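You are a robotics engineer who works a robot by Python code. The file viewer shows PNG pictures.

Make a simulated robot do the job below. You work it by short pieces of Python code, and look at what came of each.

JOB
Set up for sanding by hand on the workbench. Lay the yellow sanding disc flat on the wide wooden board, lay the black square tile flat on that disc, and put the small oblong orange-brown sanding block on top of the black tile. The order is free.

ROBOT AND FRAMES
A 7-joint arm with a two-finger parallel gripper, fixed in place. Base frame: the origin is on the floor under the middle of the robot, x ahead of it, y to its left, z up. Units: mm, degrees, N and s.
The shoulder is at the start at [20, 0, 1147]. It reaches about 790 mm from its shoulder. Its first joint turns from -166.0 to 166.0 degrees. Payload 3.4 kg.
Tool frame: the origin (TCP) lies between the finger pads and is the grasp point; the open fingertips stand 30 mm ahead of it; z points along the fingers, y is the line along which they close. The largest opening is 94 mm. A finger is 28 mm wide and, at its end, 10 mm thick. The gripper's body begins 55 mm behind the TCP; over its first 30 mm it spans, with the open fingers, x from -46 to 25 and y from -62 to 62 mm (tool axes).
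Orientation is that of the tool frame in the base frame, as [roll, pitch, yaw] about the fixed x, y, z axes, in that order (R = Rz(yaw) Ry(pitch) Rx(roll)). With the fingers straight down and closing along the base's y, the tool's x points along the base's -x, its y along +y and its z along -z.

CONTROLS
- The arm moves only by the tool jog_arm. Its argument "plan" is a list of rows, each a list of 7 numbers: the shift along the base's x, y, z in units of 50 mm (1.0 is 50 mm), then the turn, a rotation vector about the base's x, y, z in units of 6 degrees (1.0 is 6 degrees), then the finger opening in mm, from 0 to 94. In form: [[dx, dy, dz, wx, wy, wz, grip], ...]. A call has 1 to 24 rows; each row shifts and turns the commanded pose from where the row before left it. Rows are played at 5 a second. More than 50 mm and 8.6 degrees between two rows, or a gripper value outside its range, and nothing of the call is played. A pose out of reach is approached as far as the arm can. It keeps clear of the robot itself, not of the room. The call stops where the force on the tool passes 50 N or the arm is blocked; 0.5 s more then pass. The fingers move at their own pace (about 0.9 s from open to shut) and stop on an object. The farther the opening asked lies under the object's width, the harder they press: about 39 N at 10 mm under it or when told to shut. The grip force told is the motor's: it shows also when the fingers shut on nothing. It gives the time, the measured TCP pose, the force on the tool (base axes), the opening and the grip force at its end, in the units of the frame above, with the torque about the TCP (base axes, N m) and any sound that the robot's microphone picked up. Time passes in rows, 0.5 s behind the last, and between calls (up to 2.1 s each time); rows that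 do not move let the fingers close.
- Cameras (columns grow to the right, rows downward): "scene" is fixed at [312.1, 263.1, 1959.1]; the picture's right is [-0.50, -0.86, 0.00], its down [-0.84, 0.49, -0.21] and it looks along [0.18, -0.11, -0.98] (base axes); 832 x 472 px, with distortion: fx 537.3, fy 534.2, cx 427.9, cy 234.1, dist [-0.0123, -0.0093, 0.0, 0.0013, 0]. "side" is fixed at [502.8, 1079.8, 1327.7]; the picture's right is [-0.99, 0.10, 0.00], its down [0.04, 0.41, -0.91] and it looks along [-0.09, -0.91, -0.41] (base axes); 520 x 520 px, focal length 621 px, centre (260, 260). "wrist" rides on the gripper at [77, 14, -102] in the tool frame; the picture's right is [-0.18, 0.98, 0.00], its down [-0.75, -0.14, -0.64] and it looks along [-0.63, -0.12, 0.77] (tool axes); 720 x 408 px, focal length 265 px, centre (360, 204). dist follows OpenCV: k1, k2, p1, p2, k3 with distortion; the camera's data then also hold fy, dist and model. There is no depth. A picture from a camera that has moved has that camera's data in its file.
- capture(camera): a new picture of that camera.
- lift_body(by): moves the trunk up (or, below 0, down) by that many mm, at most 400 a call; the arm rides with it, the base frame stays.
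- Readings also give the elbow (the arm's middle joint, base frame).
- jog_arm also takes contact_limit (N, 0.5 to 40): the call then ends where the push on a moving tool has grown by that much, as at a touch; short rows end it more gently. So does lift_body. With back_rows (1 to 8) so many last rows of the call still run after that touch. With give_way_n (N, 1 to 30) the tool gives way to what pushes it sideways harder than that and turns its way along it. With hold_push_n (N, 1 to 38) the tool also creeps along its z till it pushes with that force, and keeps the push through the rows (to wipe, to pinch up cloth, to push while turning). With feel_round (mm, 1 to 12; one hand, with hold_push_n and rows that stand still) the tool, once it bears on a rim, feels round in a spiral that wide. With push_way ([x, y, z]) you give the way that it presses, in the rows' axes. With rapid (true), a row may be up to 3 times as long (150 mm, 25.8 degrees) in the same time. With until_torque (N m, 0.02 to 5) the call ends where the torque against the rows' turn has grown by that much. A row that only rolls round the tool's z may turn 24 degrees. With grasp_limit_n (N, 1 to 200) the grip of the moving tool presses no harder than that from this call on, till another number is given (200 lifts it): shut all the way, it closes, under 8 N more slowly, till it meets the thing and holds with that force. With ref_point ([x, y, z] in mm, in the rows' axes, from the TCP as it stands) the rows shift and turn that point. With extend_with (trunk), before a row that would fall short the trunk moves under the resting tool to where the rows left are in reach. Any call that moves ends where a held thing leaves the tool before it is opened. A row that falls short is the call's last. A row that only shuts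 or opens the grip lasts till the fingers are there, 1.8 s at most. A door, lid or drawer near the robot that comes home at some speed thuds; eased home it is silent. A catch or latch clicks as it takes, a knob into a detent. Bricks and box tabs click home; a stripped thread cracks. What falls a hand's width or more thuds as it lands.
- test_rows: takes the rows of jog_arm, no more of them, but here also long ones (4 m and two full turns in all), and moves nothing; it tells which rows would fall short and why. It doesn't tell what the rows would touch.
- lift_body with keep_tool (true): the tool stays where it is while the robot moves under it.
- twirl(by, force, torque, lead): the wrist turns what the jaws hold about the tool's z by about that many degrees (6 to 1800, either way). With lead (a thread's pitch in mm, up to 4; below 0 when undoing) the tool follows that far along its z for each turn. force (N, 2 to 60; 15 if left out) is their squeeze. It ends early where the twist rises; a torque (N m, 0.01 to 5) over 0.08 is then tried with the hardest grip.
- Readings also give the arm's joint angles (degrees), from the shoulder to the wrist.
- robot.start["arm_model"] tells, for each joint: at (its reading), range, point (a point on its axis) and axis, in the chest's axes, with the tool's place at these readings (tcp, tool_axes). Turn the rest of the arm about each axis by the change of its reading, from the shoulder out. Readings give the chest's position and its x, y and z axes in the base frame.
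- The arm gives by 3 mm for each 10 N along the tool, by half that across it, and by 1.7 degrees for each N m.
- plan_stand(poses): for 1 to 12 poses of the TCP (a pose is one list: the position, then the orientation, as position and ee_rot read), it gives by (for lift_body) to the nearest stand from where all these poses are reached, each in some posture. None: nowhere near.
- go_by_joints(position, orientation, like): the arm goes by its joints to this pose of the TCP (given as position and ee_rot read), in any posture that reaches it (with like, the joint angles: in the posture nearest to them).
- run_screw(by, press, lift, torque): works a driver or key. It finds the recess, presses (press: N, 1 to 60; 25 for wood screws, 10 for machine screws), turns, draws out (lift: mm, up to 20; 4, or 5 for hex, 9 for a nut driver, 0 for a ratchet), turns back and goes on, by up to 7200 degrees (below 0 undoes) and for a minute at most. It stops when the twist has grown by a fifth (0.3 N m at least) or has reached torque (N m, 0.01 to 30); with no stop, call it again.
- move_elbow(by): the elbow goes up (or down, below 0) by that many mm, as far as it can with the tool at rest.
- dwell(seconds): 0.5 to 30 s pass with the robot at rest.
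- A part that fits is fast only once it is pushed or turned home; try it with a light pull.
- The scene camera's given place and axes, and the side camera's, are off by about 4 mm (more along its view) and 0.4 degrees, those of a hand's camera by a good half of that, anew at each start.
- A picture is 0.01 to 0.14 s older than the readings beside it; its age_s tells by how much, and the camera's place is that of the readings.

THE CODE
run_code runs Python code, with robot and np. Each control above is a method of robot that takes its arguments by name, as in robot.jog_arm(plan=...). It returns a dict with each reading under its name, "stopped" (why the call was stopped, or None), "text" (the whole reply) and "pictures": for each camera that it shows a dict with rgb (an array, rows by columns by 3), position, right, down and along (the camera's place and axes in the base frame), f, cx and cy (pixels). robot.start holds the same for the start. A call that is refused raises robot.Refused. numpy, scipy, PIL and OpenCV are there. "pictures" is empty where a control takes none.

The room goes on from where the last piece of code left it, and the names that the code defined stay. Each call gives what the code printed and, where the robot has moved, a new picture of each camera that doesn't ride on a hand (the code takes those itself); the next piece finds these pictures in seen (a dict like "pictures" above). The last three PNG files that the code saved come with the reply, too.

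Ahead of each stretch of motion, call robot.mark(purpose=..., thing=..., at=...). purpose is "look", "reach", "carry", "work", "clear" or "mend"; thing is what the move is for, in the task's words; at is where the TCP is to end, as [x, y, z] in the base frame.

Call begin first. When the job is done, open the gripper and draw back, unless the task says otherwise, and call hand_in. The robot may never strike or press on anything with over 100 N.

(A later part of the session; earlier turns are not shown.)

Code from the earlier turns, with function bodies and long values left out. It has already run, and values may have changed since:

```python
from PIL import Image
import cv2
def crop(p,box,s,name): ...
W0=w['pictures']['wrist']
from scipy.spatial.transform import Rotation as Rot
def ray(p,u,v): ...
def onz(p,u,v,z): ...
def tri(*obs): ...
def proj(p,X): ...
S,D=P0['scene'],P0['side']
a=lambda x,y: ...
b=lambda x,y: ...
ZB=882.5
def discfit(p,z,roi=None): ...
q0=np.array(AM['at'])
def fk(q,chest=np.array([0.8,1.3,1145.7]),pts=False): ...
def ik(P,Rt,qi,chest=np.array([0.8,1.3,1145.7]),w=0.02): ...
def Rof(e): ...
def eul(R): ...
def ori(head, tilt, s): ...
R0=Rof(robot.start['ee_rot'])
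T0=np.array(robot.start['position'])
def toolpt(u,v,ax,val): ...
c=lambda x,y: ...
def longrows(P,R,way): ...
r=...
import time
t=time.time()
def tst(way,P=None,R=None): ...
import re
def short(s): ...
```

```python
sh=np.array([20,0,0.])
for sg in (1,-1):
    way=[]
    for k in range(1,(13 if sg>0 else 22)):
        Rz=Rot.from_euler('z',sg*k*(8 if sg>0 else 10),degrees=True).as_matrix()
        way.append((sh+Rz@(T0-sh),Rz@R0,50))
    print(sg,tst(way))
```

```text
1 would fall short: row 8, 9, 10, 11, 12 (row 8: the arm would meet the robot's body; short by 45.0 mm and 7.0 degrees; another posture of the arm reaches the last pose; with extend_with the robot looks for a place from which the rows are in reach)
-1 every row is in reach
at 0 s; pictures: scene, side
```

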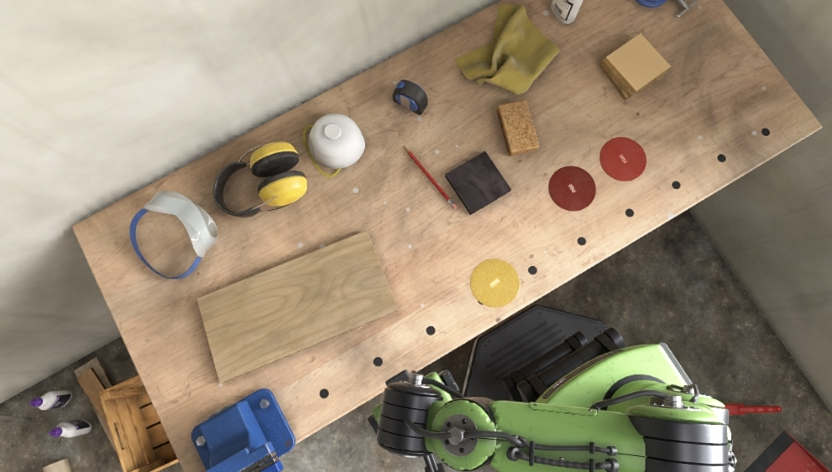

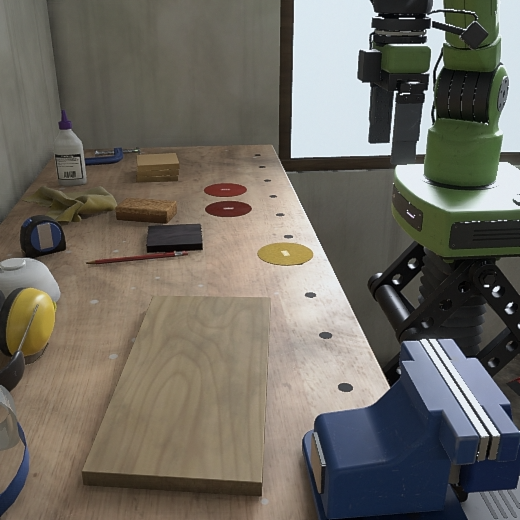

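```python
for s in (-1,1):
 for dz in (0,100):
  for y in (-80,-150,-220,-290,-350):
   out=[]
   for head in (0,15,30,45):
    for tilt in (0,12):
      R=ori(head,tilt,s);C=np.array([297,y,884.+dz])
      P=C+ori(head,0,s)[:,2]*50-R[:,2]*102
      pre=P-R[:,2]*35
      way=[([380,80,915+dz],ori(head,90,s),20),([320,y,915+dz],ori(head,90,s),20),(pre+[20,0,45],ori(head,50,s),30),(pre,R,30),(P,R,30)]
      out.append(f"h{head}t{tilt} "+short(tst(way)))
   print(s,dz,y,' | '.join(out))
```

```text
-1 0 -80 h0t0 3,4,5:joint 4 :62.0 | h0t12 3,4,5:joint 4 :65.0 | h15t0 3,4,5:joint 4 :56.0 | h15t12 3,4,5:joint 4 :59.0 | h30t0 3,4,5:joint 4 :43.0 | h30t12 3,4,5:joint 4 :46.0 | h45t0 3,4,5:joint 7 :34.0 | h45t12 3,4,5:joint 5,:26.0
-1 0 -150 h0t0 3,4,5:joint 4 :45.0 | h0t12 3,4,5:joint 4 :48.0 | h15t0 3,4,5:joint 4,:26.0 | h15t12 3,4,5:joint 4,:30.0 | h30t0 3,4,5:joint 5,:26.0 | h30t12 3,4,5:joint 5,:21.0 | h45t0 3,4,5:joint 7 :62.0 | h45t12 3,4,5:joint 7 :66.0
-1 0 -220 h0t0 4,5:joint 4,:46.0 | h0t12 4,5:joint 4 :49.0 | h15t0 3,4,5:joint 7 :27.0 | h15t12 3,4,5:joint 7 :25.0 | h30t0 3,4,5:joint 5,:34.0 | h30t12 3,4,5:joint 7 :36.0 | h45t0 3,4,5:joint 5,:45.0 | h45t12 3,4,5:joint 5,:47.0
-1 0 -290 h0t0 3,4,5:joint 7 :6.0 | h0t12 4,5:joint 7 :49.0 | h15t0 4,5:joint 5,:50.0 | h15t12 4,5:joint 5,:45.0 | h30t0 OK | h30t12 OK | h45t0 OK | h45t12 OK
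-1 0 -350 h0t0 4,5:joint 5,:37.0 | h0t12 4,5:joint 5,:30.0 | h15t0 OK | h15t12 OK | h30t0 OK | h30t12 OK | h45t0 4,5:joint 7 :25.0 | h45t12 4,5:joint 7 :13.0
-1 100 -80 h0t0 3,4,5:joint 4 :56.0 | h0t12 3,4,5:joint 4 :57.0 | h15t0 3,4,5:joint 4 :51.0 | h15t12 3,4,5:joint 4 :51.0 | h30t0 3,4,5:joint 4 :37.0 | h30t12 3,4,5:joint 4 :32.0 | h45t0 3,4,5:joint 7 :16.0 | h45t12 4,5:joint 5,:49.0
-1 100 -150 h0t0 3,4,5:joint 4 :42.0 | h0t12 3,4,5:joint 4 :41.0 | h15t0 3,4,5:joint 4 :24.0 | h15t12 3,4,5:joint 4 :18.0 | h30t0 3,4,5:joint 7 :7.0 | h30t12 4,5:joint 5,:45.0 | h45t0 3,4,5:joint 7 :48.0 | h45t12 3,4,5:joint 5,:39.0
-1 100 -220 h0t0 3,4,5:joint 4 :9.0 | h0t12 4,5:joint 4 :45.0 | h15t0 4,5:joint 5,:44.0 | h15t12 4,5:joint 7 :38.0 | h30t0 3,4,5:joint 5,:7.0 | h30t12 4,5:joint 5,:43.0 | h45t0 OK | h45t12 OK
-1 100 -290 h0t0 4,5:joint 7 :37.0 | h0t12 4,5:joint 7 :28.0 | h15t0 4,5:joint 5,:35.0 | h15t12 4,5:joint 5,:24.0 | h30t0 OK | h30t12 OK | h45t0 OK | h45t12 OK
-1 100 -350 h0t0 4,5:joint 5,:27.0 | h0t12 4,5:joint 5,:16.0 | h15t0 OK | h15t12 OK | h30t0 OK | h30t12 OK | h45t0 4:joint 6,:7.0 | h45t12 OK
1 0 -80 h0t0 3,4,5:joint 4 :62.0 | h0t12 3,4,5:joint 4 :65.0 | h15t0 3,4,5:joint 4 :58.0 | h15t12 3,4,5:joint 4 :62.0 | h30t0 3,4,5:joint 4 :42.0 | h30t12 3,4,5:joint 4 :45.0 | h45t0 OK | h45t12 OK
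1 0 -150 h0t0 3,4,5:joint 4 :45.0 | h0t12 3,4,5:joint 4 :48.0 | h15t0 3,4,5:joint 4 :26.0 | h15t12 3,4,5:joint 4 :28.0 | h30t0 OK | h30t12 OK | h45t0 OK | h45t12 OK
1 0 -220 h0t0 OK | h0t12 3,4:joint 4 :9.0 | h15t0 OK | h15t12 OK | h30t0 OK | h30t12 OK | h45t0 OK | h45t12 OK
1 0 -290 h0t0 OK | h0t12 OK | h15t0 OK | h15t12 OK | h30t0 OK | h30t12 OK | h45t0 OK | h45t12 OK
1 0 -350 h0t0 OK | h0t12 OK | h15t0 OK | h15t12 OK | h30t0 OK | h30t12 OK | h45t0 4,5:the arm :18.0 | h45t12 4:body:7.0
1 100 -80 h0t0 3,4,5:joint 4 :56.0 | h0t12 3,4,5:joint 4 :57.0 | h15t0 3,4,5:joint 4 :51.0 | h15t12 3,4,5:joint 4 :52.0 | h30t0 3,4,5:joint 4 :38.0 | h30t12 3,4,5:joint 4 :32.0 | h45t0 OK | h45t12 OK
1 100 -150 h0t0 3,4,5:joint 4 :42.0 | h0t12 3,4,5:joint 4 :42.0 | h15t0 3,4,5:joint 4 :23.0 | h15t12 3,4,5:joint 4 :17.0 | h30t0 OK | h30t12 OK | h45t0 OK | h45t12 OK
1 100 -220 h0t0 3,4,5:joint 4 :9.0 | h0t12 4,5:joint 4 :49.0 | h15t0 OK | h15t12 OK | h30t0 OK | h30t12 OK | h45t0 OK | h45t12 OK
1 100 -290 h0t0 OK | h0t12 OK | h15t0 OK | h15t12 OK | h30t0 OK | h30t12 OK | h45t0 OK | h45t12 OK
1 100 -350 h0t0 OK | h0t12 OK | h15t0 OK | h15t12 OK | h30t0 OK | h30t12 OK | h45t0 4:body:8.0 | h45t12 OK
at 0 s; pictures: scene, side
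```

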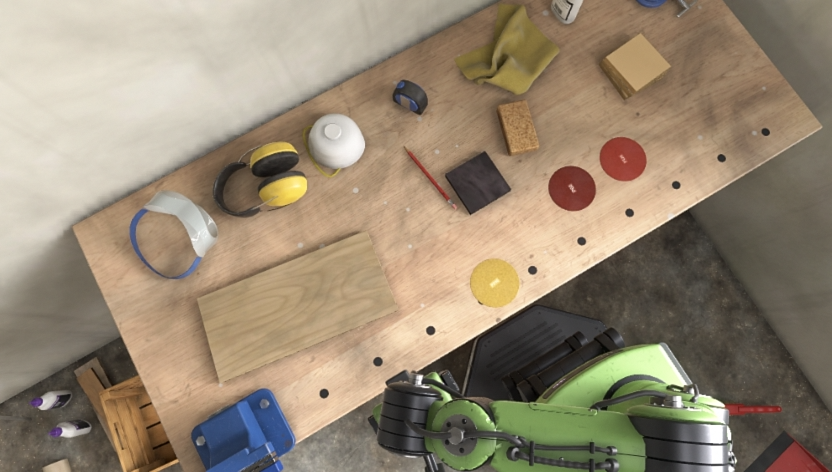

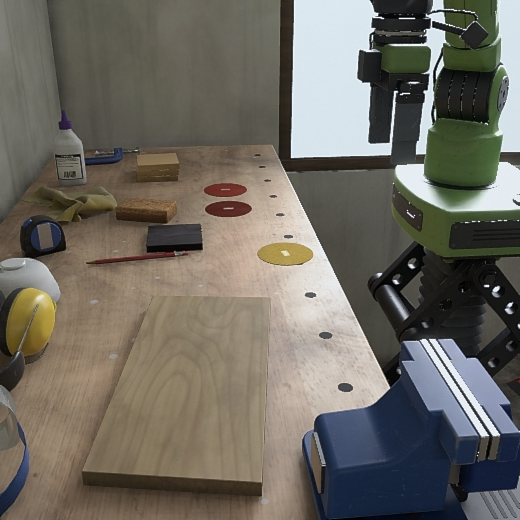

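```python
from scipy.spatial.transform import Slerp
from scipy.ndimage import gaussian_filter1d
cur={'P':T0.copy(),'R':R0.copy(),'g':94.}
def upd(r,g=None):
    cur['P']=np.array(r['position'],float);cur['R']=Rof(r['ee_rot'])
    if g is not None: cur['g']=g
    print('stop',r['stopped'],'| t',r['time'],'pos',r['position'],'rot',r['ee_rot'],'F',r['ft_force'],'M',r['moment'],'w',r['width'],'gf',r['grip_force'],'q',r['joint angles'])
    extra={k:v for k,v in r.items() if k not in('stopped','text','time','position','ee_rot','ft_force','moment','width','grip_force','joint angles','elbow','pictures','chest position','chest axes','trunk travel left (down, up)')}
    if extra: print('  ',extra)
    return r
def path(way,v=40,w=7.5,blend=0.6,start=None):
    """poses (one per row) of an eased, corner-rounded path through way=[(P,R,g),..]"""
    st=start or (cur['P'],cur['R'],cur['g'])
    W=[st]+list(way)
    Ps=np.array([np.array(x[0],float) for x in W]);Rs=Rot.from_matrix([x[1] for x in W]);gs=np.array([x[2] for x in W],float)
    seg=[max(np.linalg.norm(Ps[i+1]-Ps[i])/v,np.degrees((Rs[i+1]*Rs[i].inv()).magnitude())/w,1e-3) for i in range(len(W)-1)]
    T=np.r_[0,np.cumsum(seg)];pad=2*blend
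    n=int(np.ceil(T[-1]+2*pad));T=T*(n-2*pad)/T[-1]
    tt=np.clip(np.arange(-40,n*20+41)/20-pad,0,T[-1])
    Pq=np.c_[[np.interp(tt,T,Ps[:,k]) for k in range(3)]].T
    Q=Slerp(T,Rs)(tt).as_quat()
    for i in range(1,len(Q)):
        if Q[i]@Q[i-1]<0:Q[i]*=-1
    G=np.interp(tt,T,gs)
    if blend>0:
        Pq=gaussian_filter1d(Pq,blend*20,axis=0,mode='nearest',truncate=2);Q=gaussian_filter1d(Q,blend*20,axis=0,mode='nearest',truncate=2)
    idx=40+20*np.arange(1,n+1)
    out=[(Pq[i],Rot.from_quat(Q[i]).as_matrix(),float(G[i])) for i in idx]
    out[-1]=(Ps[-1],W[-1][1],float(gs[-1]))
    return out
def play(poses,**kw):
    rows=longrows(cur['P'],cur['R'],poses)
    for i in range(0,len(rows),24):
        r=upd(robot.jog_arm(plan=rows[i:i+24],**kw),rows[i:i+24][-1][6])
        if r['stopped']: break
    return r
def wrist(name='w.png',s=2):
    p=robot.capture(camera='wrist')['pictures']['wrist'];crop(p,(0,0,720,408),s,name);return p
EDGE=285.
def pinch_pose(C,head,rt,o=0,tilt=0):
    R=ori(head,tilt,1);return np.array(C,float)-R[:,2]*(rt+30)+R[:,0]*o,R
TG=np.array([503,335,900.])
for y,h in ((-40,45),(-60,45),(-80,45),(-100,40),(-120,35)):
    C=np.array([297,y,883.]);P,R=pinch_pose(C,h,28,5);pre=P-R[:,2]*32
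    way=[([375,81,930],ori(h,90,1),16),([375,81,913],ori(h,90,1),16),([315,y,913],ori(h,90,1),16),([312,y-3,935],ori(h,85,1),20),(pre+R[:,2]*10+[0,0,45],ori(h,45,1),30),(pre,R,30),(P,R,30),(P+[0,0,60],ori(h,15,1),0)]
    for hp in (45,60,82):
        Rp=ori(hp,20,1);f=ori(hp,0,1)[:,2];Pp=TG+f*49-Rp[:,2]*107
        w2=[(Pp+[0,0,30],Rp,0),(Pp,Rp,0),(TG-f*60+[0,0,45],ori(hp,48,1),40)]
        print(y,h,hp,short(tst(way+w2)))
```

```text
-40 45 45 5,6,7,8,9:joint 4 :54.0
-40 45 60 5,6,7,8,9:joint 4 :54.0
-40 45 82 5,6,7,8,9:joint 4 :54.0
-60 45 45 6,7,8,9,10,11:body:42.0
-60 45 60 6,7,8,9:body:42.0
-60 45 82 6,7,8,9:body:42.0
-80 45 45 9,10,11:body:455.0
-80 45 60 9,10,11:body:452.0
-80 45 82 9,10,11:body:452.0
-100 40 45 9,10,11:body:466.0
-100 40 60 9,10,11:body:462.0
-100 40 82 9,10,11:body:461.0
-120 35 45 9,10,11:body:477.0
-120 35 60 9,10,11:body:473.0
-120 35 82 9,10,11:body:470.0
at 0 s; pictures: scene, side
```

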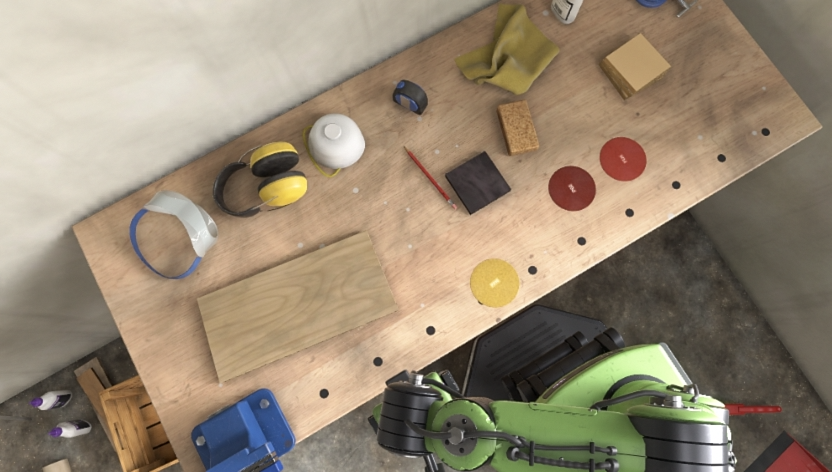

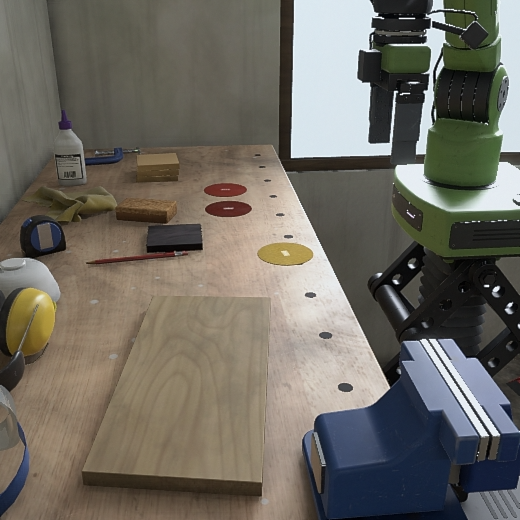

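```python
def simq(way,q=None,start=None,every=1):
    q=q0.copy() if q is None else np.array(q,float);st=start or (cur['P'],cur['R'],cur['g'])
    for wpt in way:
        for P,R,g in path([wpt],blend=0,start=st): q,e=ik(P,R,q)
        st=wpt;ps=fk(q,pts=True)[2]
        print(np.round(wpt[0]),q.round(),round(e,1),'elbow',ps[3].round(),'wrist',ps[5].round())
for y,h in ((-80,45),(-100,42),(-120,35),(-200,15),(-250,2)):
    C=np.array([297,y,883.]);P,R=pinch_pose(C,h,26 if h>20 else 20,3);pre=P-R[:,2]*36
    way=[([375,81,930],ori(h,90,1),16),([375,81,913],ori(h,90,1),16),([315,y,913],ori(h,90,1),16),([312,y-3,935],ori(h,85,1),20),(pre+R[:,2]*20+[0,0,45],ori(h,45,1),30),(pre,R,30),(P,R,30),(P+[15,0,60],ori(h,12,1),0),([410,-70,985],ori(65,20,1),0)]
    for hp in (60,82):
        Rp=ori(hp,20,1);f=ori(hp,0,1)[:,2];Pp=TG+f*49-Rp[:,2]*107
        w2=[(Pp+[0,0,30],Rp,0),(Pp,Rp,0),(TG-f*60+[0,0,45],ori(hp,48,1),40)]
        print(y,h,hp,short(tst(way+w2)))
    if y in(-100,-200): simq(way+w2)
```

```text
-80 45 60 OK
-80 45 82 OK
-100 42 60 OK
-100 42 82 OK
[375  81 930] [-18.  42.  -7. 117.  -5.  21.  62.] 0.0 elbow [ 251.   68. 1362.] wrist [ 375.   81. 1135.]
[375  81 913] [-17.  45.  -7. 117.  -5.  18.  62.] 0.0 elbow [ 261.   70. 1350.] wrist [ 375.   81. 1118.]
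[ 315 -100  913] [  6.  42. -19. 130. -13.   9.  30.] 0.0 elbow [ 258.  -38. 1362.] wrist [ 315. -100. 1118.]
[ 312 -103  935] [ 10.  38. -20. 133. -17.   9.  25.] 0.0 elbow [ 237.  -52. 1381.] wrist [ 299. -115. 1139.]
[ 241. -146.  928.] [ 62.  54. -19. 139. -55.  11. -29.] 0.0 elbow [ 140. -253. 1310.] wrist [ 134. -243. 1073.]
[ 227. -159.  883.] [ 90.  94.  -3. 102. -79.  41. -22.] 0.0 elbow [  15. -319. 1088.] wrist [  74. -296.  883.]
[ 253. -135.  883.] [ 86.  94.  -2. 107. -77.  35. -26.] 0.0 elbow [  43. -318. 1086.] wrist [ 101. -272.  883.]
[ 268. -135.  943.] [ 79.  74.  -6. 125. -71.  27. -29.] 0.0 elbow [  80. -314. 1200.] wrist [ 119. -269.  986.]
[410 -70 985] [ 54.  66.  10. 103. -64.  29.   3.] 0.0 elbow [ 205. -246. 1247.] wrist [ 329. -245. 1055.]
[496. 284. 967.] [  9.  76.  27.  82. -45.  12.  19.] 0.0 elbow [ 338.  -37. 1196.] wrist [ 469.   93. 1037.]
[496. 284. 937.] [  9.  80.  26.  79. -45.  12.  17.] 0.0 elbow [ 341.  -34. 1170.] wrist [ 469.   93. 1007.]
[495. 276. 945.] [ -3.  63.  19.  82. -24.  20.  29.] 0.0 elbow [ 321.   24. 1263.] wrist [ 476.  140. 1097.]
-120 35 60 OK
-120 35 82 OK
-200 15 60 OK
-200 15 82 OK
[375  81 930] [-16.  42.  -5. 117.  -4.  21.  89.] 0.0 elbow [ 252.   64. 1363.] wrist [ 375.   81. 1135.]
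[375  81 913] [-16.  45.  -5. 117.  -4.  18.  89.] 0.0 elbow [ 262.   66. 1351.] wrist [ 375.   81. 1118.]
[ 315 -200  913] [ 20.  46. -22. 119. -16.  17.  44.] 0.0 elbow [ 253. -101. 1347.] wrist [ 315. -200. 1118.]
[ 312 -203  935] [ 23.  42. -23. 122. -20.  15.  40.] 0.0 elbow [ 232. -107. 1367.] wrist [ 295. -208. 1139.]
[ 232. -214.  928.] [ 72.  55. -19. 141. -59.  -1. -18.] 0.0 elbow [  94. -273. 1305.] wrist [  92. -252. 1073.]
[ 213. -219.  883.] [101.  96.  -6. 109. -84.  26. -27.] 0.0 elbow [ -45. -311. 1079.] wrist [  15. -272.  883.]
[ 248. -210.  883.] [ 97.  96.  -3. 111. -82.  20. -29.] 0.0 elbow [ -19. -314. 1075.] wrist [  50. -263.  883.]
[ 263. -210.  943.] [ 90.  77.  -6. 130. -77.  11. -31.] 0.0 elbow [  17. -322. 1187.] wrist [  69. -262.  986.]
[410 -70 985] [ 54.  66.   9. 103. -65.  29.   3.] 0.0 elbow [ 205. -246. 1247.] wrist [ 329. -245. 1055.]
[496. 284. 967.] [  9.  76.  27.  82. -45.  12.  19.] 0.0 elbow [ 338.  -36. 1196.] wrist [ 469.   93. 1037.]
[496. 284. 937.] [  9.  80.  26.  79. -45.  12.  17.] 0.0 elbow [ 341.  -34. 1170.] wrist [ 469.   93. 1007.]
[495. 276. 945.] [ -3.  63.  19.  82. -24.  20.  29.] 0.0 elbow [ 321.   24. 1264.] wrist [ 476.  140. 1097.]
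-250 2 60 OK
-250 2 82 OK
at 0 s; pictures: scene, side
```

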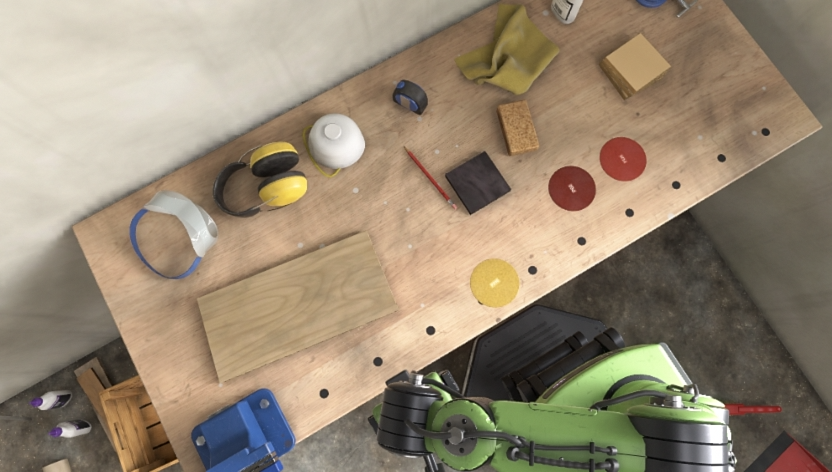

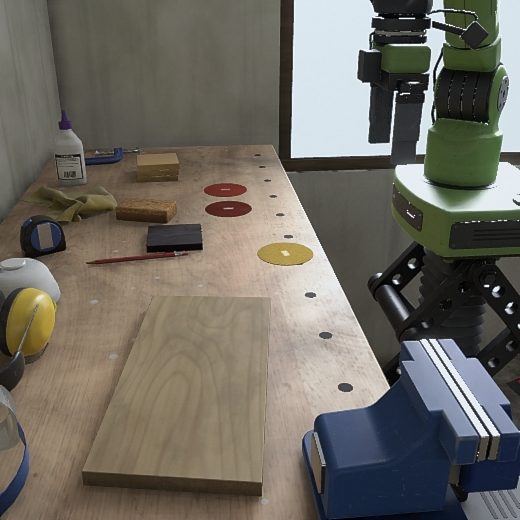

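```python
HD=38
robot.mark(purpose='reach',thing='yellow sanding disc',at=[374,81,913])
r=play(path([([368,95,985],ori(HD+3,90,1),16),([374,81,926],ori(HD,90,1),16)]))
W1=wrist()
```

```text
stop None | t 3.6 pos [373.1, 79.0, 927.5] rot [-179.8, 0.1, 128.0] F [0.2, -0.2, -0.2] M [-0.01, -0.03, 0.0] w 17.5 gf 0.1 q [-16.4, 41.9, -5.9, 118.1, -4.2, 20.2, 65.4]
   {"joints allow a turn about the tool's z of": [110.0, -240.0]}
at 4 s; pictures: scene, side, w.png
```

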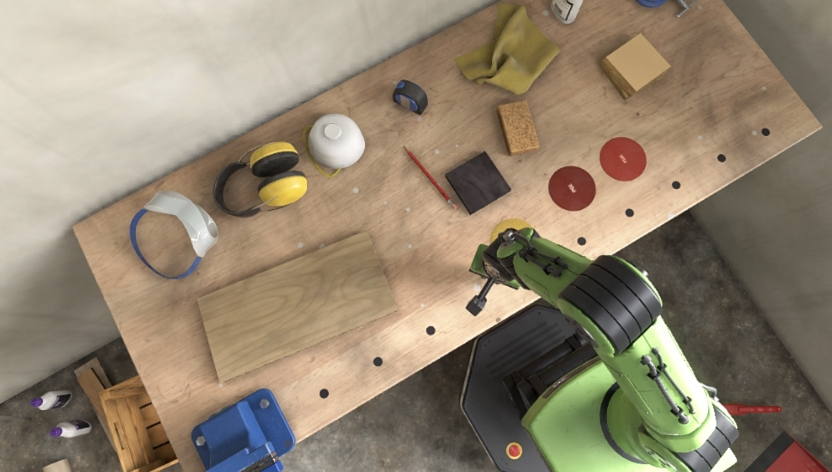

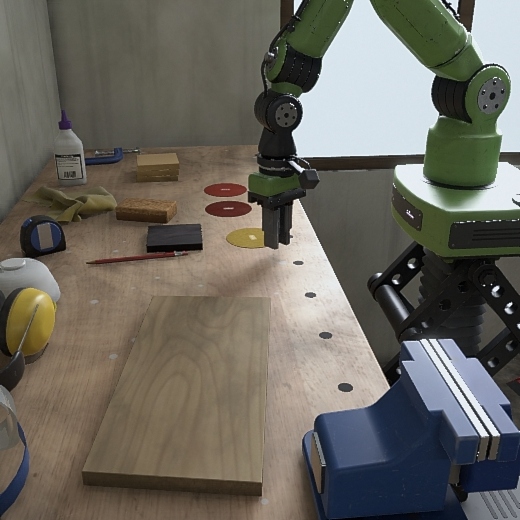

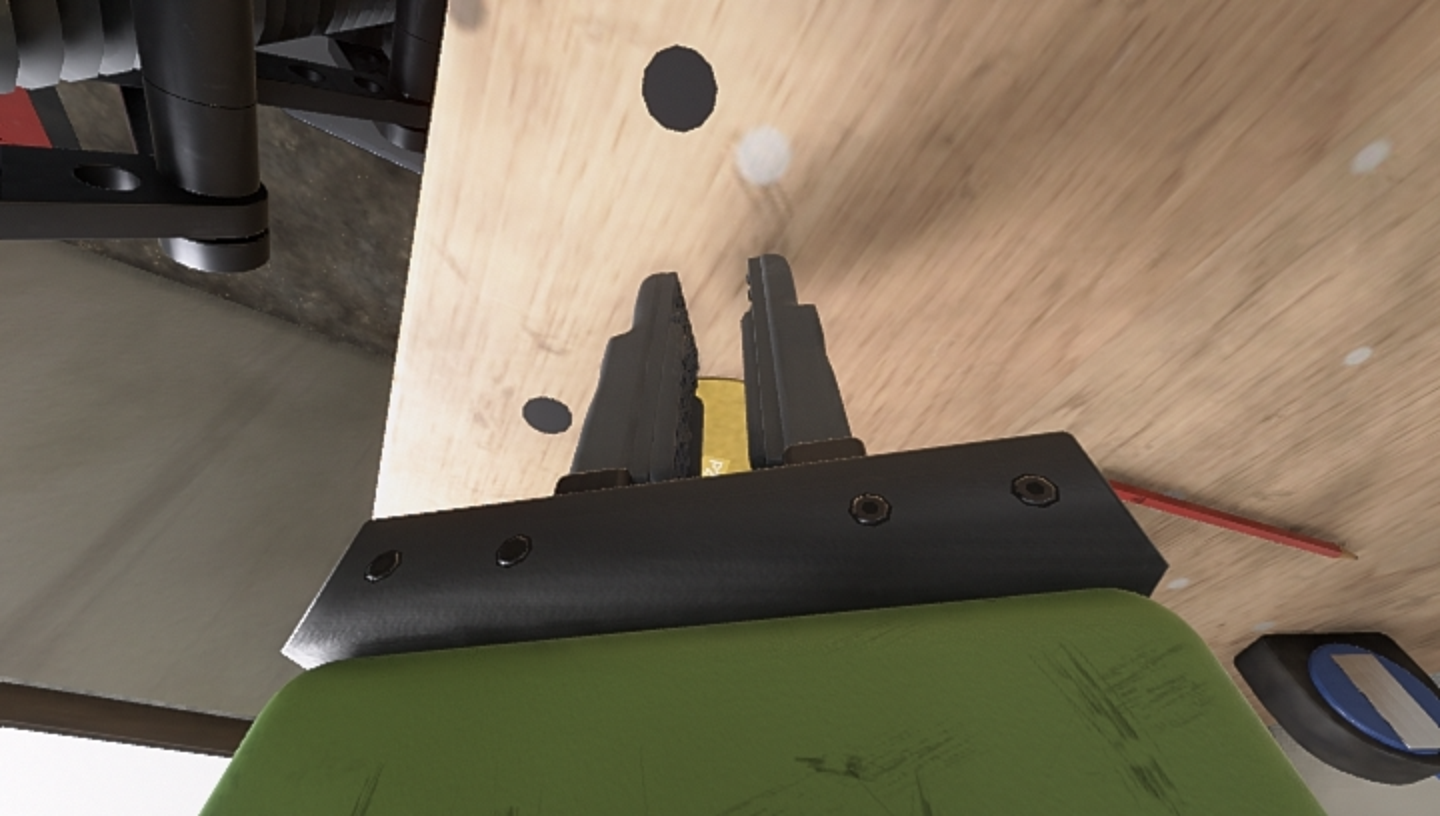

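```python
S1,D1=seen['scene'],seen['side']
crop(S1,(390,80,660,330),4,'a.png')
crop(D1,(80,140,340,310),5,'b.png')
d=np.abs(cv2.GaussianBlur(S1['rgb'],(3,3),0).astype(int)-cv2.GaussianBlur(S['rgb'],(3,3),0).astype(int)).max(2)
d2=np.abs(cv2.GaussianBlur(D1['rgb'],(3,3),0).astype(int)-cv2.GaussianBlur(D['rgb'],(3,3),0).astype(int)).max(2)
Image.fromarray(np.clip(np.c_[d,d2[:472]]*4,0,255).astype(np.uint8)).save('c.png')
print(r['text'])
print('label',tri((D1,252.5,237.5),(W1,358,236)),onz(D1,252.5,237.5,884.3))
print('holes',onz(W1,339.5,44,ZB),onz(W1,273.5,207.5,ZB),'edge',[onz(W1,u/2,v/2,ZB) for u,v in [(447,2),(410,250),(373,515)]])
print('hole tri',tri((W1,273.5,207.5),(W0,176,155)))
```

```text
time: 3.6
position: [373.1, 79.0, 927.5]
ee_rot: [-179.8, 0.1, 128.0]
ft_force: [0.2, -0.2, -0.2]
moment: [-0.01, -0.03, 0.0]
width: 17.5
grip_force: 0.1
joint angles: [-16.4, 41.9, -5.9, 118.1, -4.2, 20.2, 65.4]
elbow: [253.3, 64.0, 1364.9]
joints allow a turn about the tool's z of: [110.0, -240.0]
trunk travel left (down, up): [-266.0, 119.0]
chest position: [1.9, 1.7, 1145.5]
chest axes: [[1.0, 0.0, -0.0015], [0.0, 1.0, -0.0011], [0.0015, 0.0011, 1.0]]
label (array([407.16,  14.77, 888.39]), [1.8, 1.8]) [407.3    1.35 884.3 ]
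holes [339.75 125.85 882.5 ] [339.66   9.44 882.5 ] edge [array([287.6 , 117.45, 882.5 ]), array([287.39,  53.24, 882.5 ]), array([287.93, -81.9 , 882.5 ])]
hole tri (array([339.85,  -0.01, 873.66]), [0.7, 0.7])
at 4 s; pictures: a.png, b.png, c.png
```

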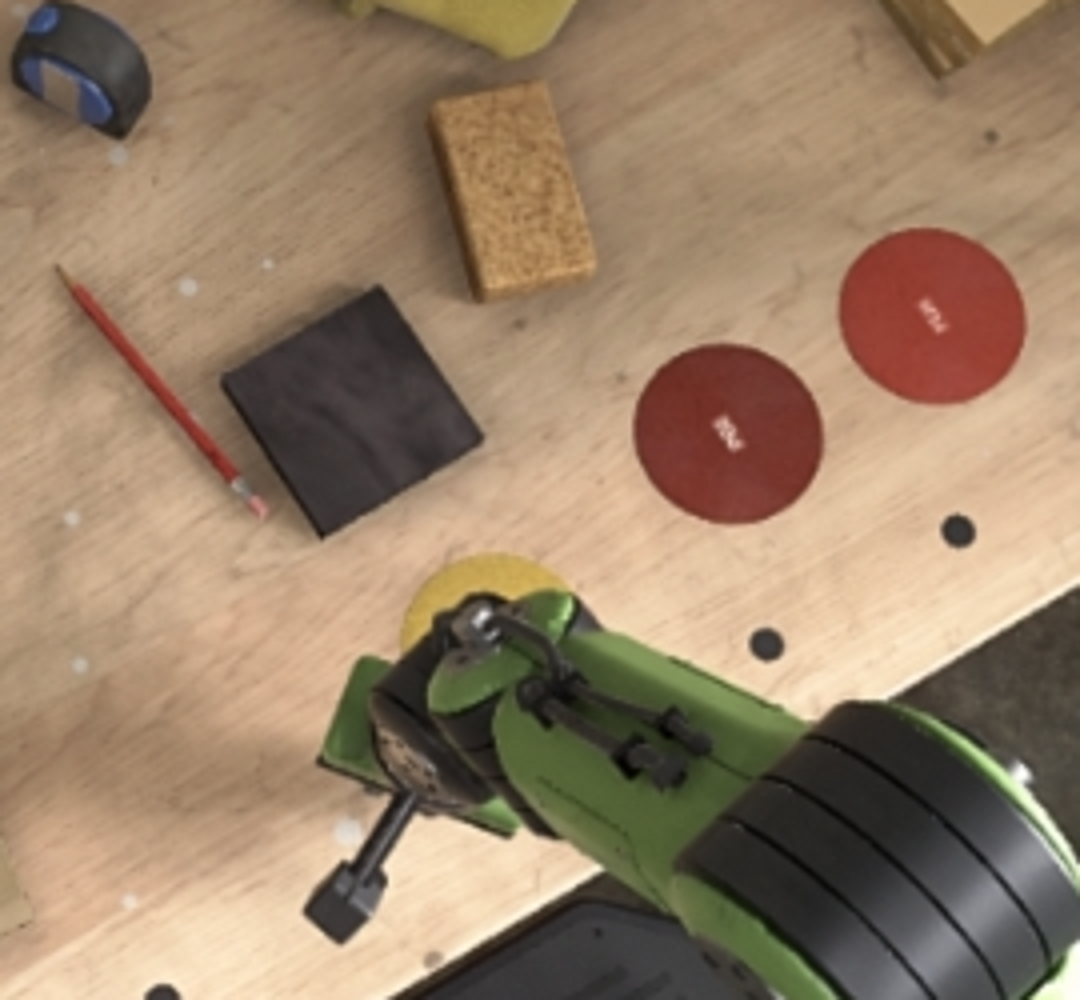

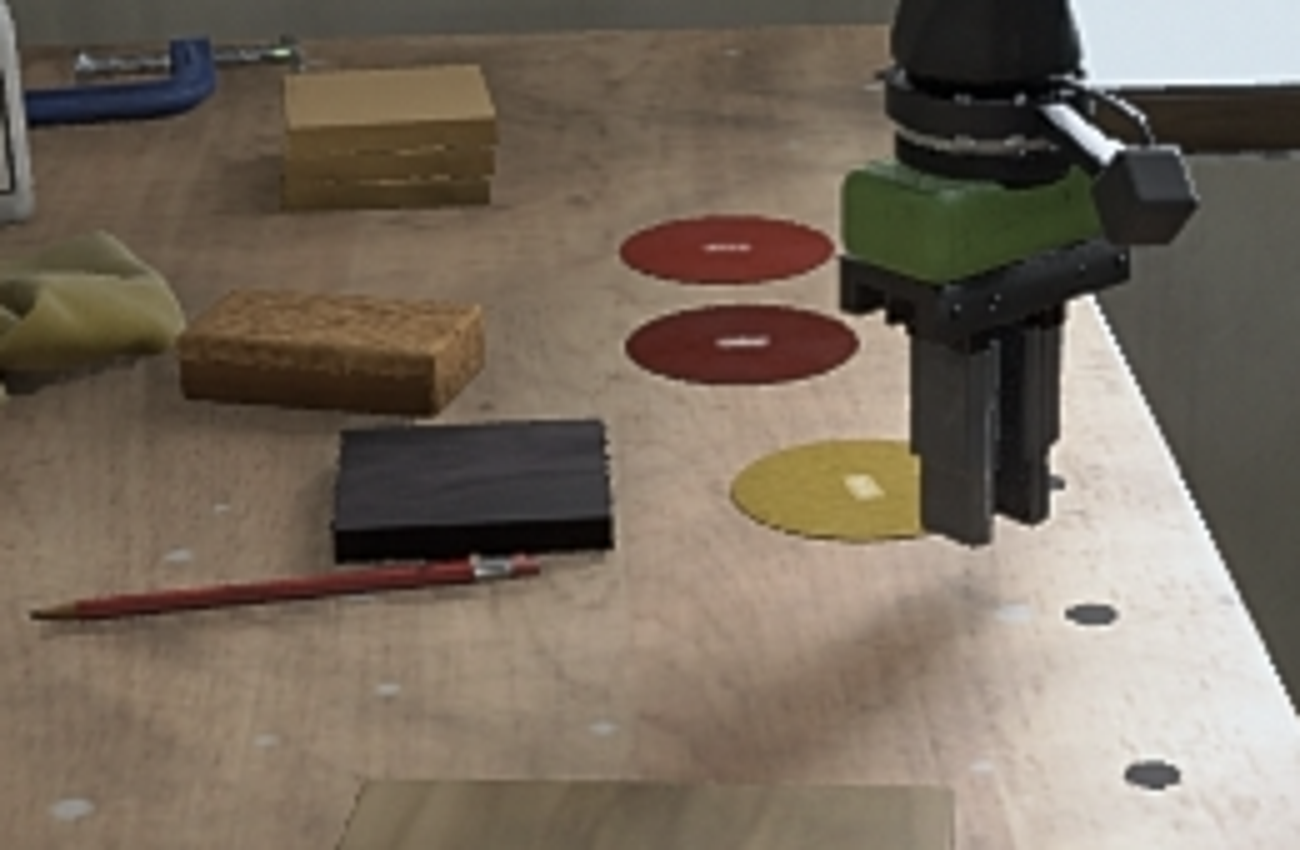

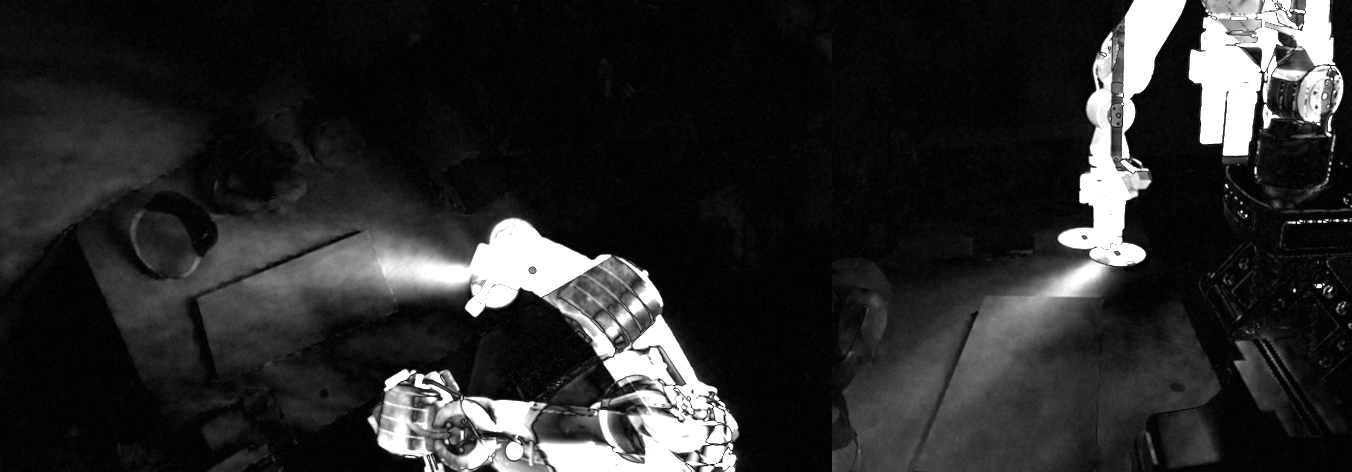

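```python
D2=robot.capture(camera='side')['pictures']['side']
print('still',np.abs(D2['rgb'][225:252,222:262].astype(int)-D1['rgb'][225:252,222:262]).mean())
robot.mark(purpose='reach',thing='yellow sanding disc',at=[424,2,911])
r=play(path([([424,2,923],ori(HD,90,1),16)],v=35))
W2=wrist()
crop(robot.capture(camera='side')['pictures']['side'],(180,180,330,280),7,'b.png')
```

```text
still 0.7824074074074074
stop None | t 5.3 pos [425.5, 3.2, 922.4] rot [179.8, -0.2, 128.0] F [0.0, 0.4, -0.6] M [-0.03, 0.02, -0.03] w 17.5 gf 0.1 q [-5.9, 46.7, -10.0, 107.1, -8.4, 26.2, 54.8]
   {"joints allow a turn about the tool's z of": [120.0, -240.0]}
at 5 s; pictures: scene, side, w.png, b.png
```

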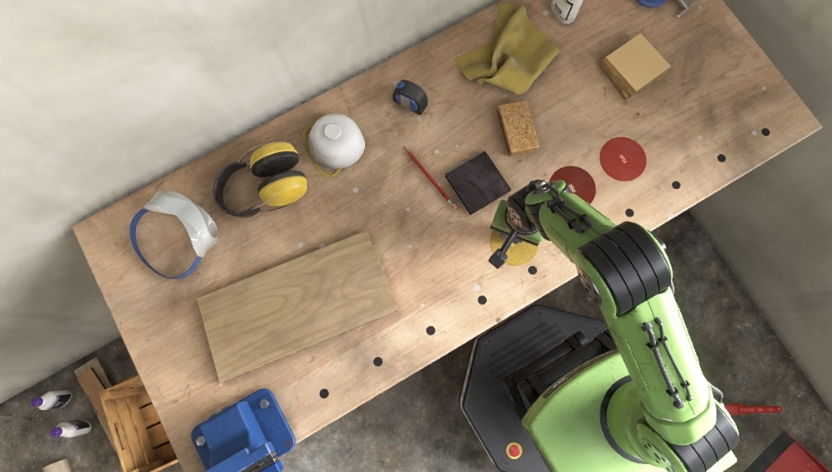

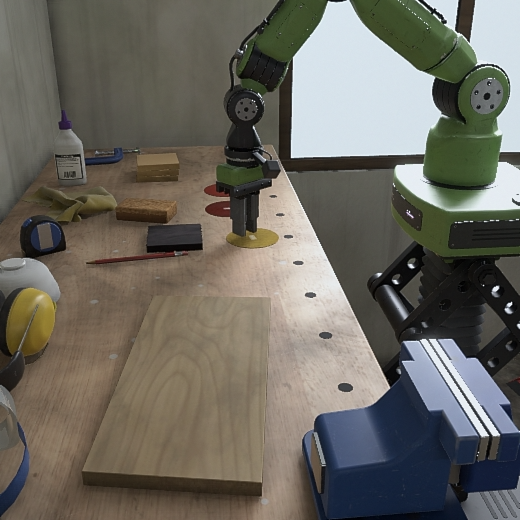

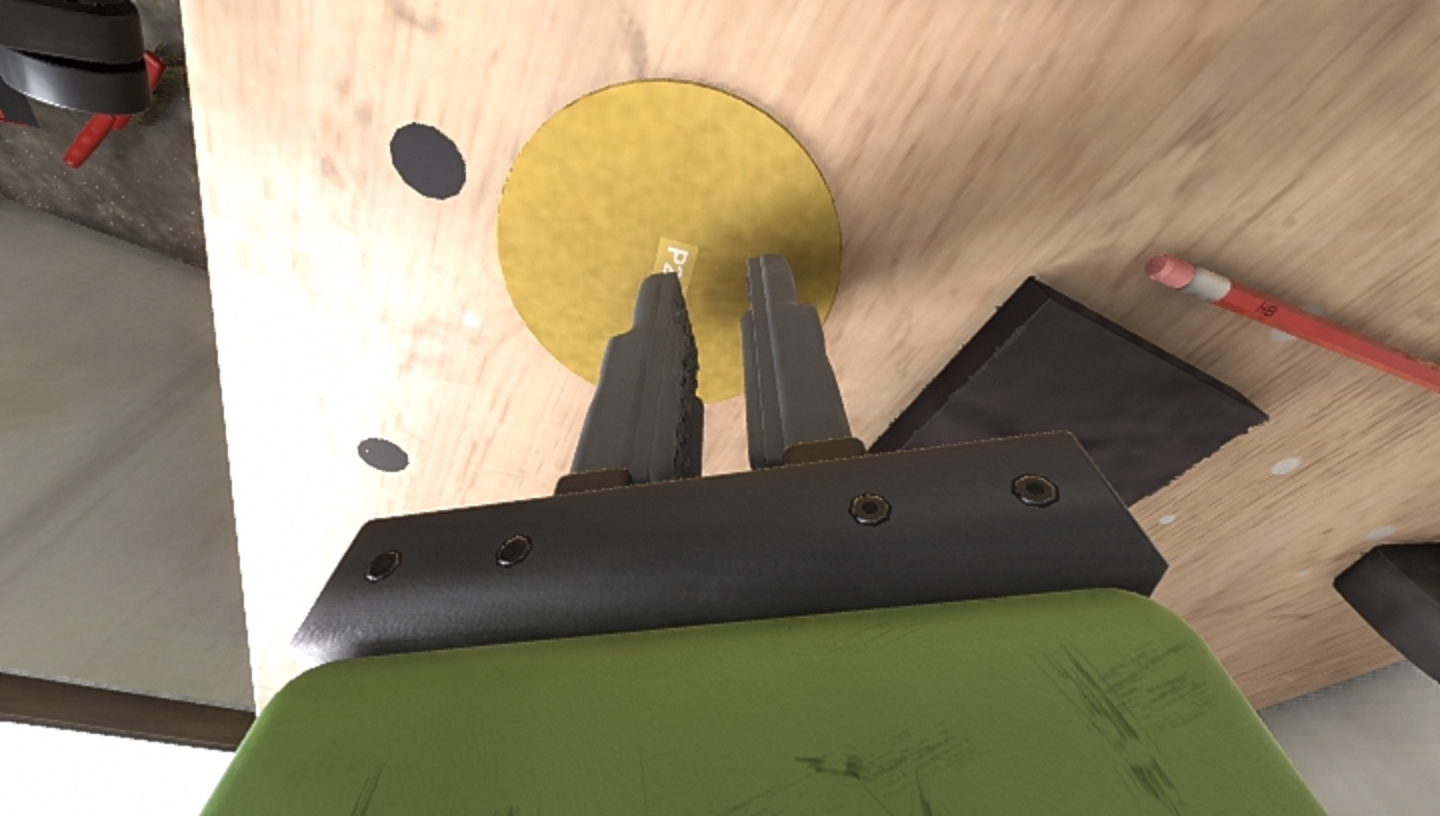

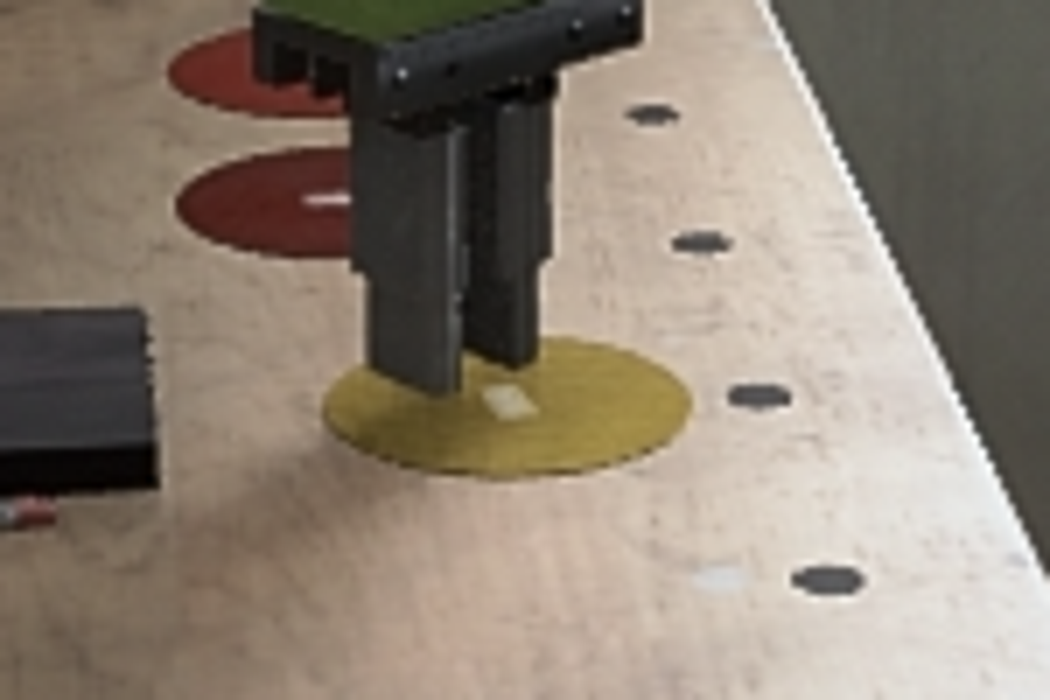

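```python
r=play([(cur['P']+[0,0,-2.5*k],cur['R'],16) for k in range(1,9)],contact_limit=3)
W3=wrist()
def circ(p,uv,z):
    X=np.array([onz(p,u,v,z)[:2] for u,v in uv])
    s=np.linalg.lstsq(np.c_[2*X,np.ones(len(X))],(X**2).sum(1),rcond=None)[0]
    return s[:2],2*np.sqrt(s[2]+s[0]**2+s[1]**2),np.std(np.linalg.norm(X-s[:2],axis=1))
uv=np.array([(498,235),(530,135),(590,93),(660,80),(740,98),(810,160),(841,245),(826,318),(730,400),(592,384),(525,325)])/2
for z in (877,879,881,883):
    print(z,circ(W2,uv,z+1.2),onz(W2,214,80.5,z),onz(W2,191.5,227.3,z),[onz(W2,u/2,v/2,z)[:2] for u,v in [(181,2),(208,270),(254,710)]])
print(tri((W1,273.5,207.5),(W2,214,80.5)))
```

```text
stop stopped in row 7: the force on the tool changed by as much as was asked; the commanded pose now lies on the row's line, as far along as the tool got | t 7.1 pos [424.0, 3.7, 911.5] rot [179.8, -0.2, 128.0] F [0.6, 0.4, 1.9] M [-0.03, -0.01, 0.03] w 17.5 gf 0.1 q [-5.8, 48.3, -9.8, 107.2, -8.2, 24.5, 54.7]
   {"joints allow a turn about the tool's z of": [120.0, -240.0], 'stopped in row 7': "the force on the tool changed by as much as was asked; the commanded pose now lies on the row's line, as far along as the tool got"}
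877 (array([408.23,   3.5 ]), np.float64(100.70123078486039), np.float64(0.31068209036975114)) [338.69   3.62 877.  ] [ 338.85 -117.27  877.  ] [array([285.32,  13.28]), array([285.05, -58.21]), array([ 284.69, -420.26])]
879 (array([407.96,   4.44]), np.float64(99.33207740913622), np.float64(0.3064579966869502)) [339.35   4.56 879.  ] [ 339.52 -114.7   879.  ] [array([286.71,  14.09]), array([286.44, -56.44]), array([ 286.09, -413.6 ])]
881 (array([407.68,   5.39]), np.float64(97.96292403340271), np.float64(0.3022339030041568)) [340.02   5.5  881.  ] [ 340.18 -112.13  881.  ] [array([288.09,  14.89]), array([287.83, -54.66]), array([ 287.48, -406.95])]
883 (array([407.41,   6.33]), np.float64(96.59377065767582), np.float64(0.2980098093213596)) [340.69   6.43 883.  ] [ 340.85 -109.56  883.  ] [array([289.48,  15.7 ]), array([289.22, -52.89]), array([ 288.88, -400.3 ])]
(array([339.35,   4.29, 877.66]), [0.5, 0.5])
at 7 s; pictures: scene, side, w.png
```

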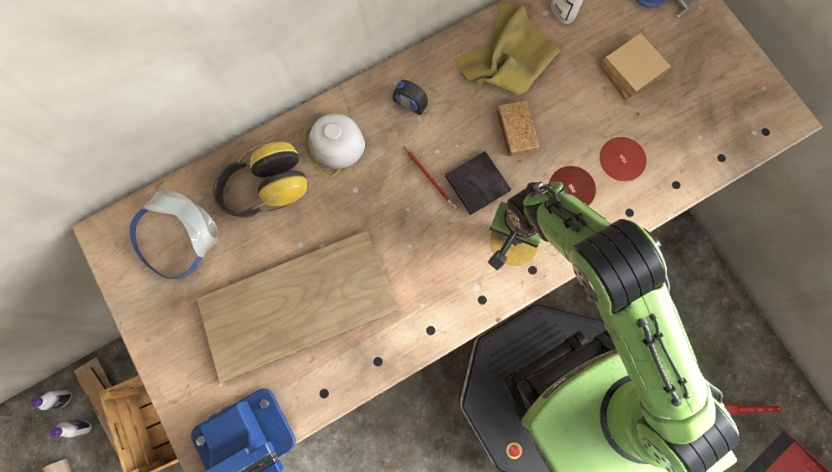

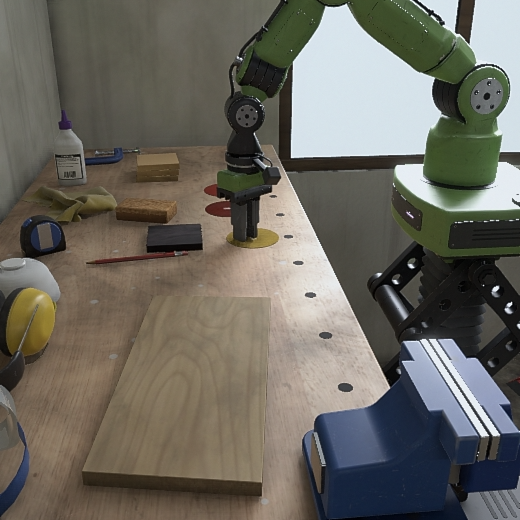

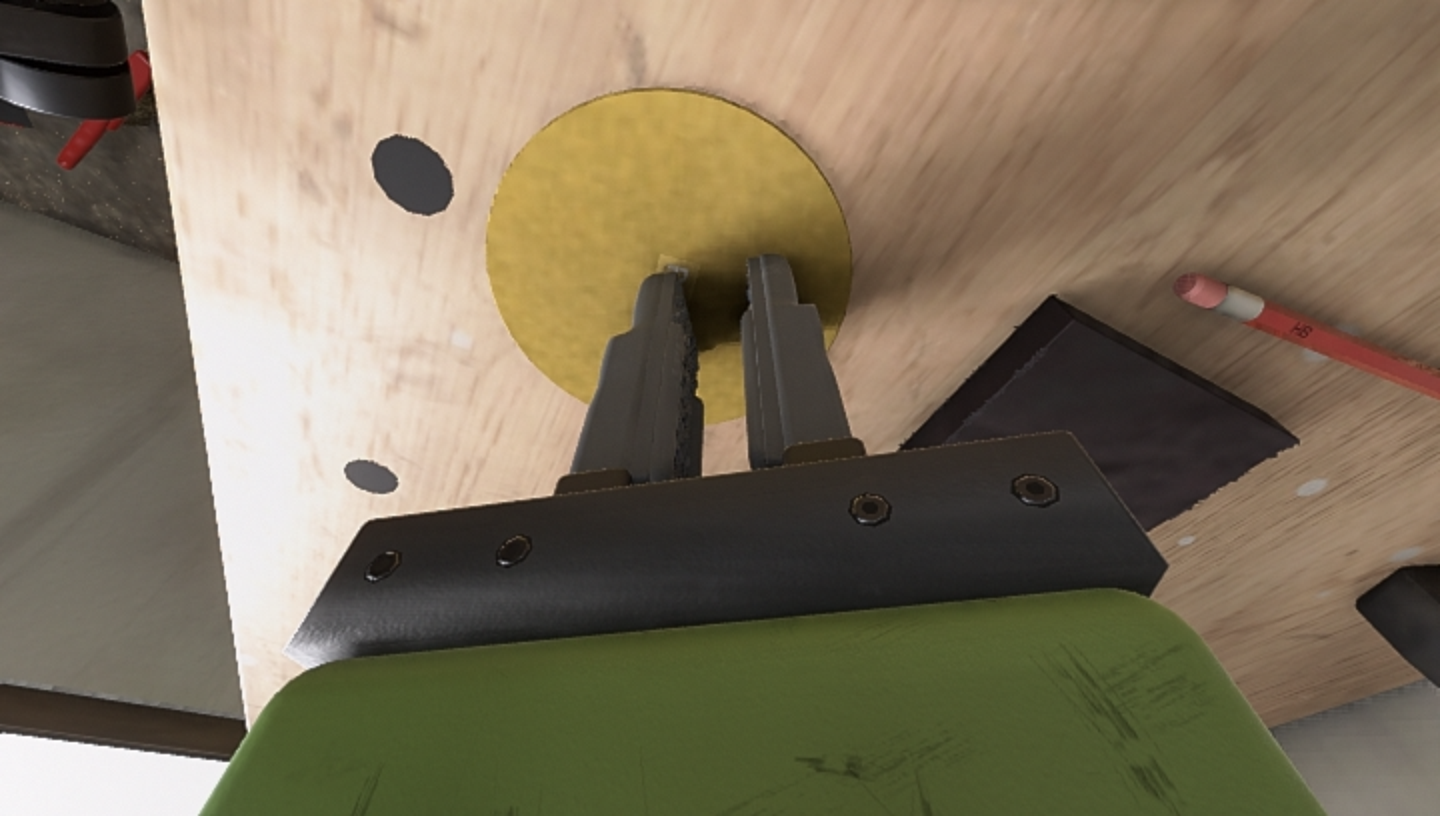

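```python
ZB=880.
robot.mark(purpose='work',thing='yellow sanding disc',at=[313,-122,911])
r=play(path([([358,-71,cur['P'][2]],ori(HD,90,1),16)],v=16),hold_push_n=5)
W4=wrist()
```

```text
stop None | t 9.2 pos [358.2, -70.3, 912.3] rot [179.6, 0.0, 128.0] F [1.0, 1.5, 6.2] M [0.05, 0.01, 0.0] w 17.4 gf 0.2 q [2.9, 44.1, -14.8, 122.2, -11.0, 14.2, 41.1]
   {"joints allow a turn about the tool's z of": [130.0, -210.0]}
at 9 s; pictures: scene, side, w.png
```

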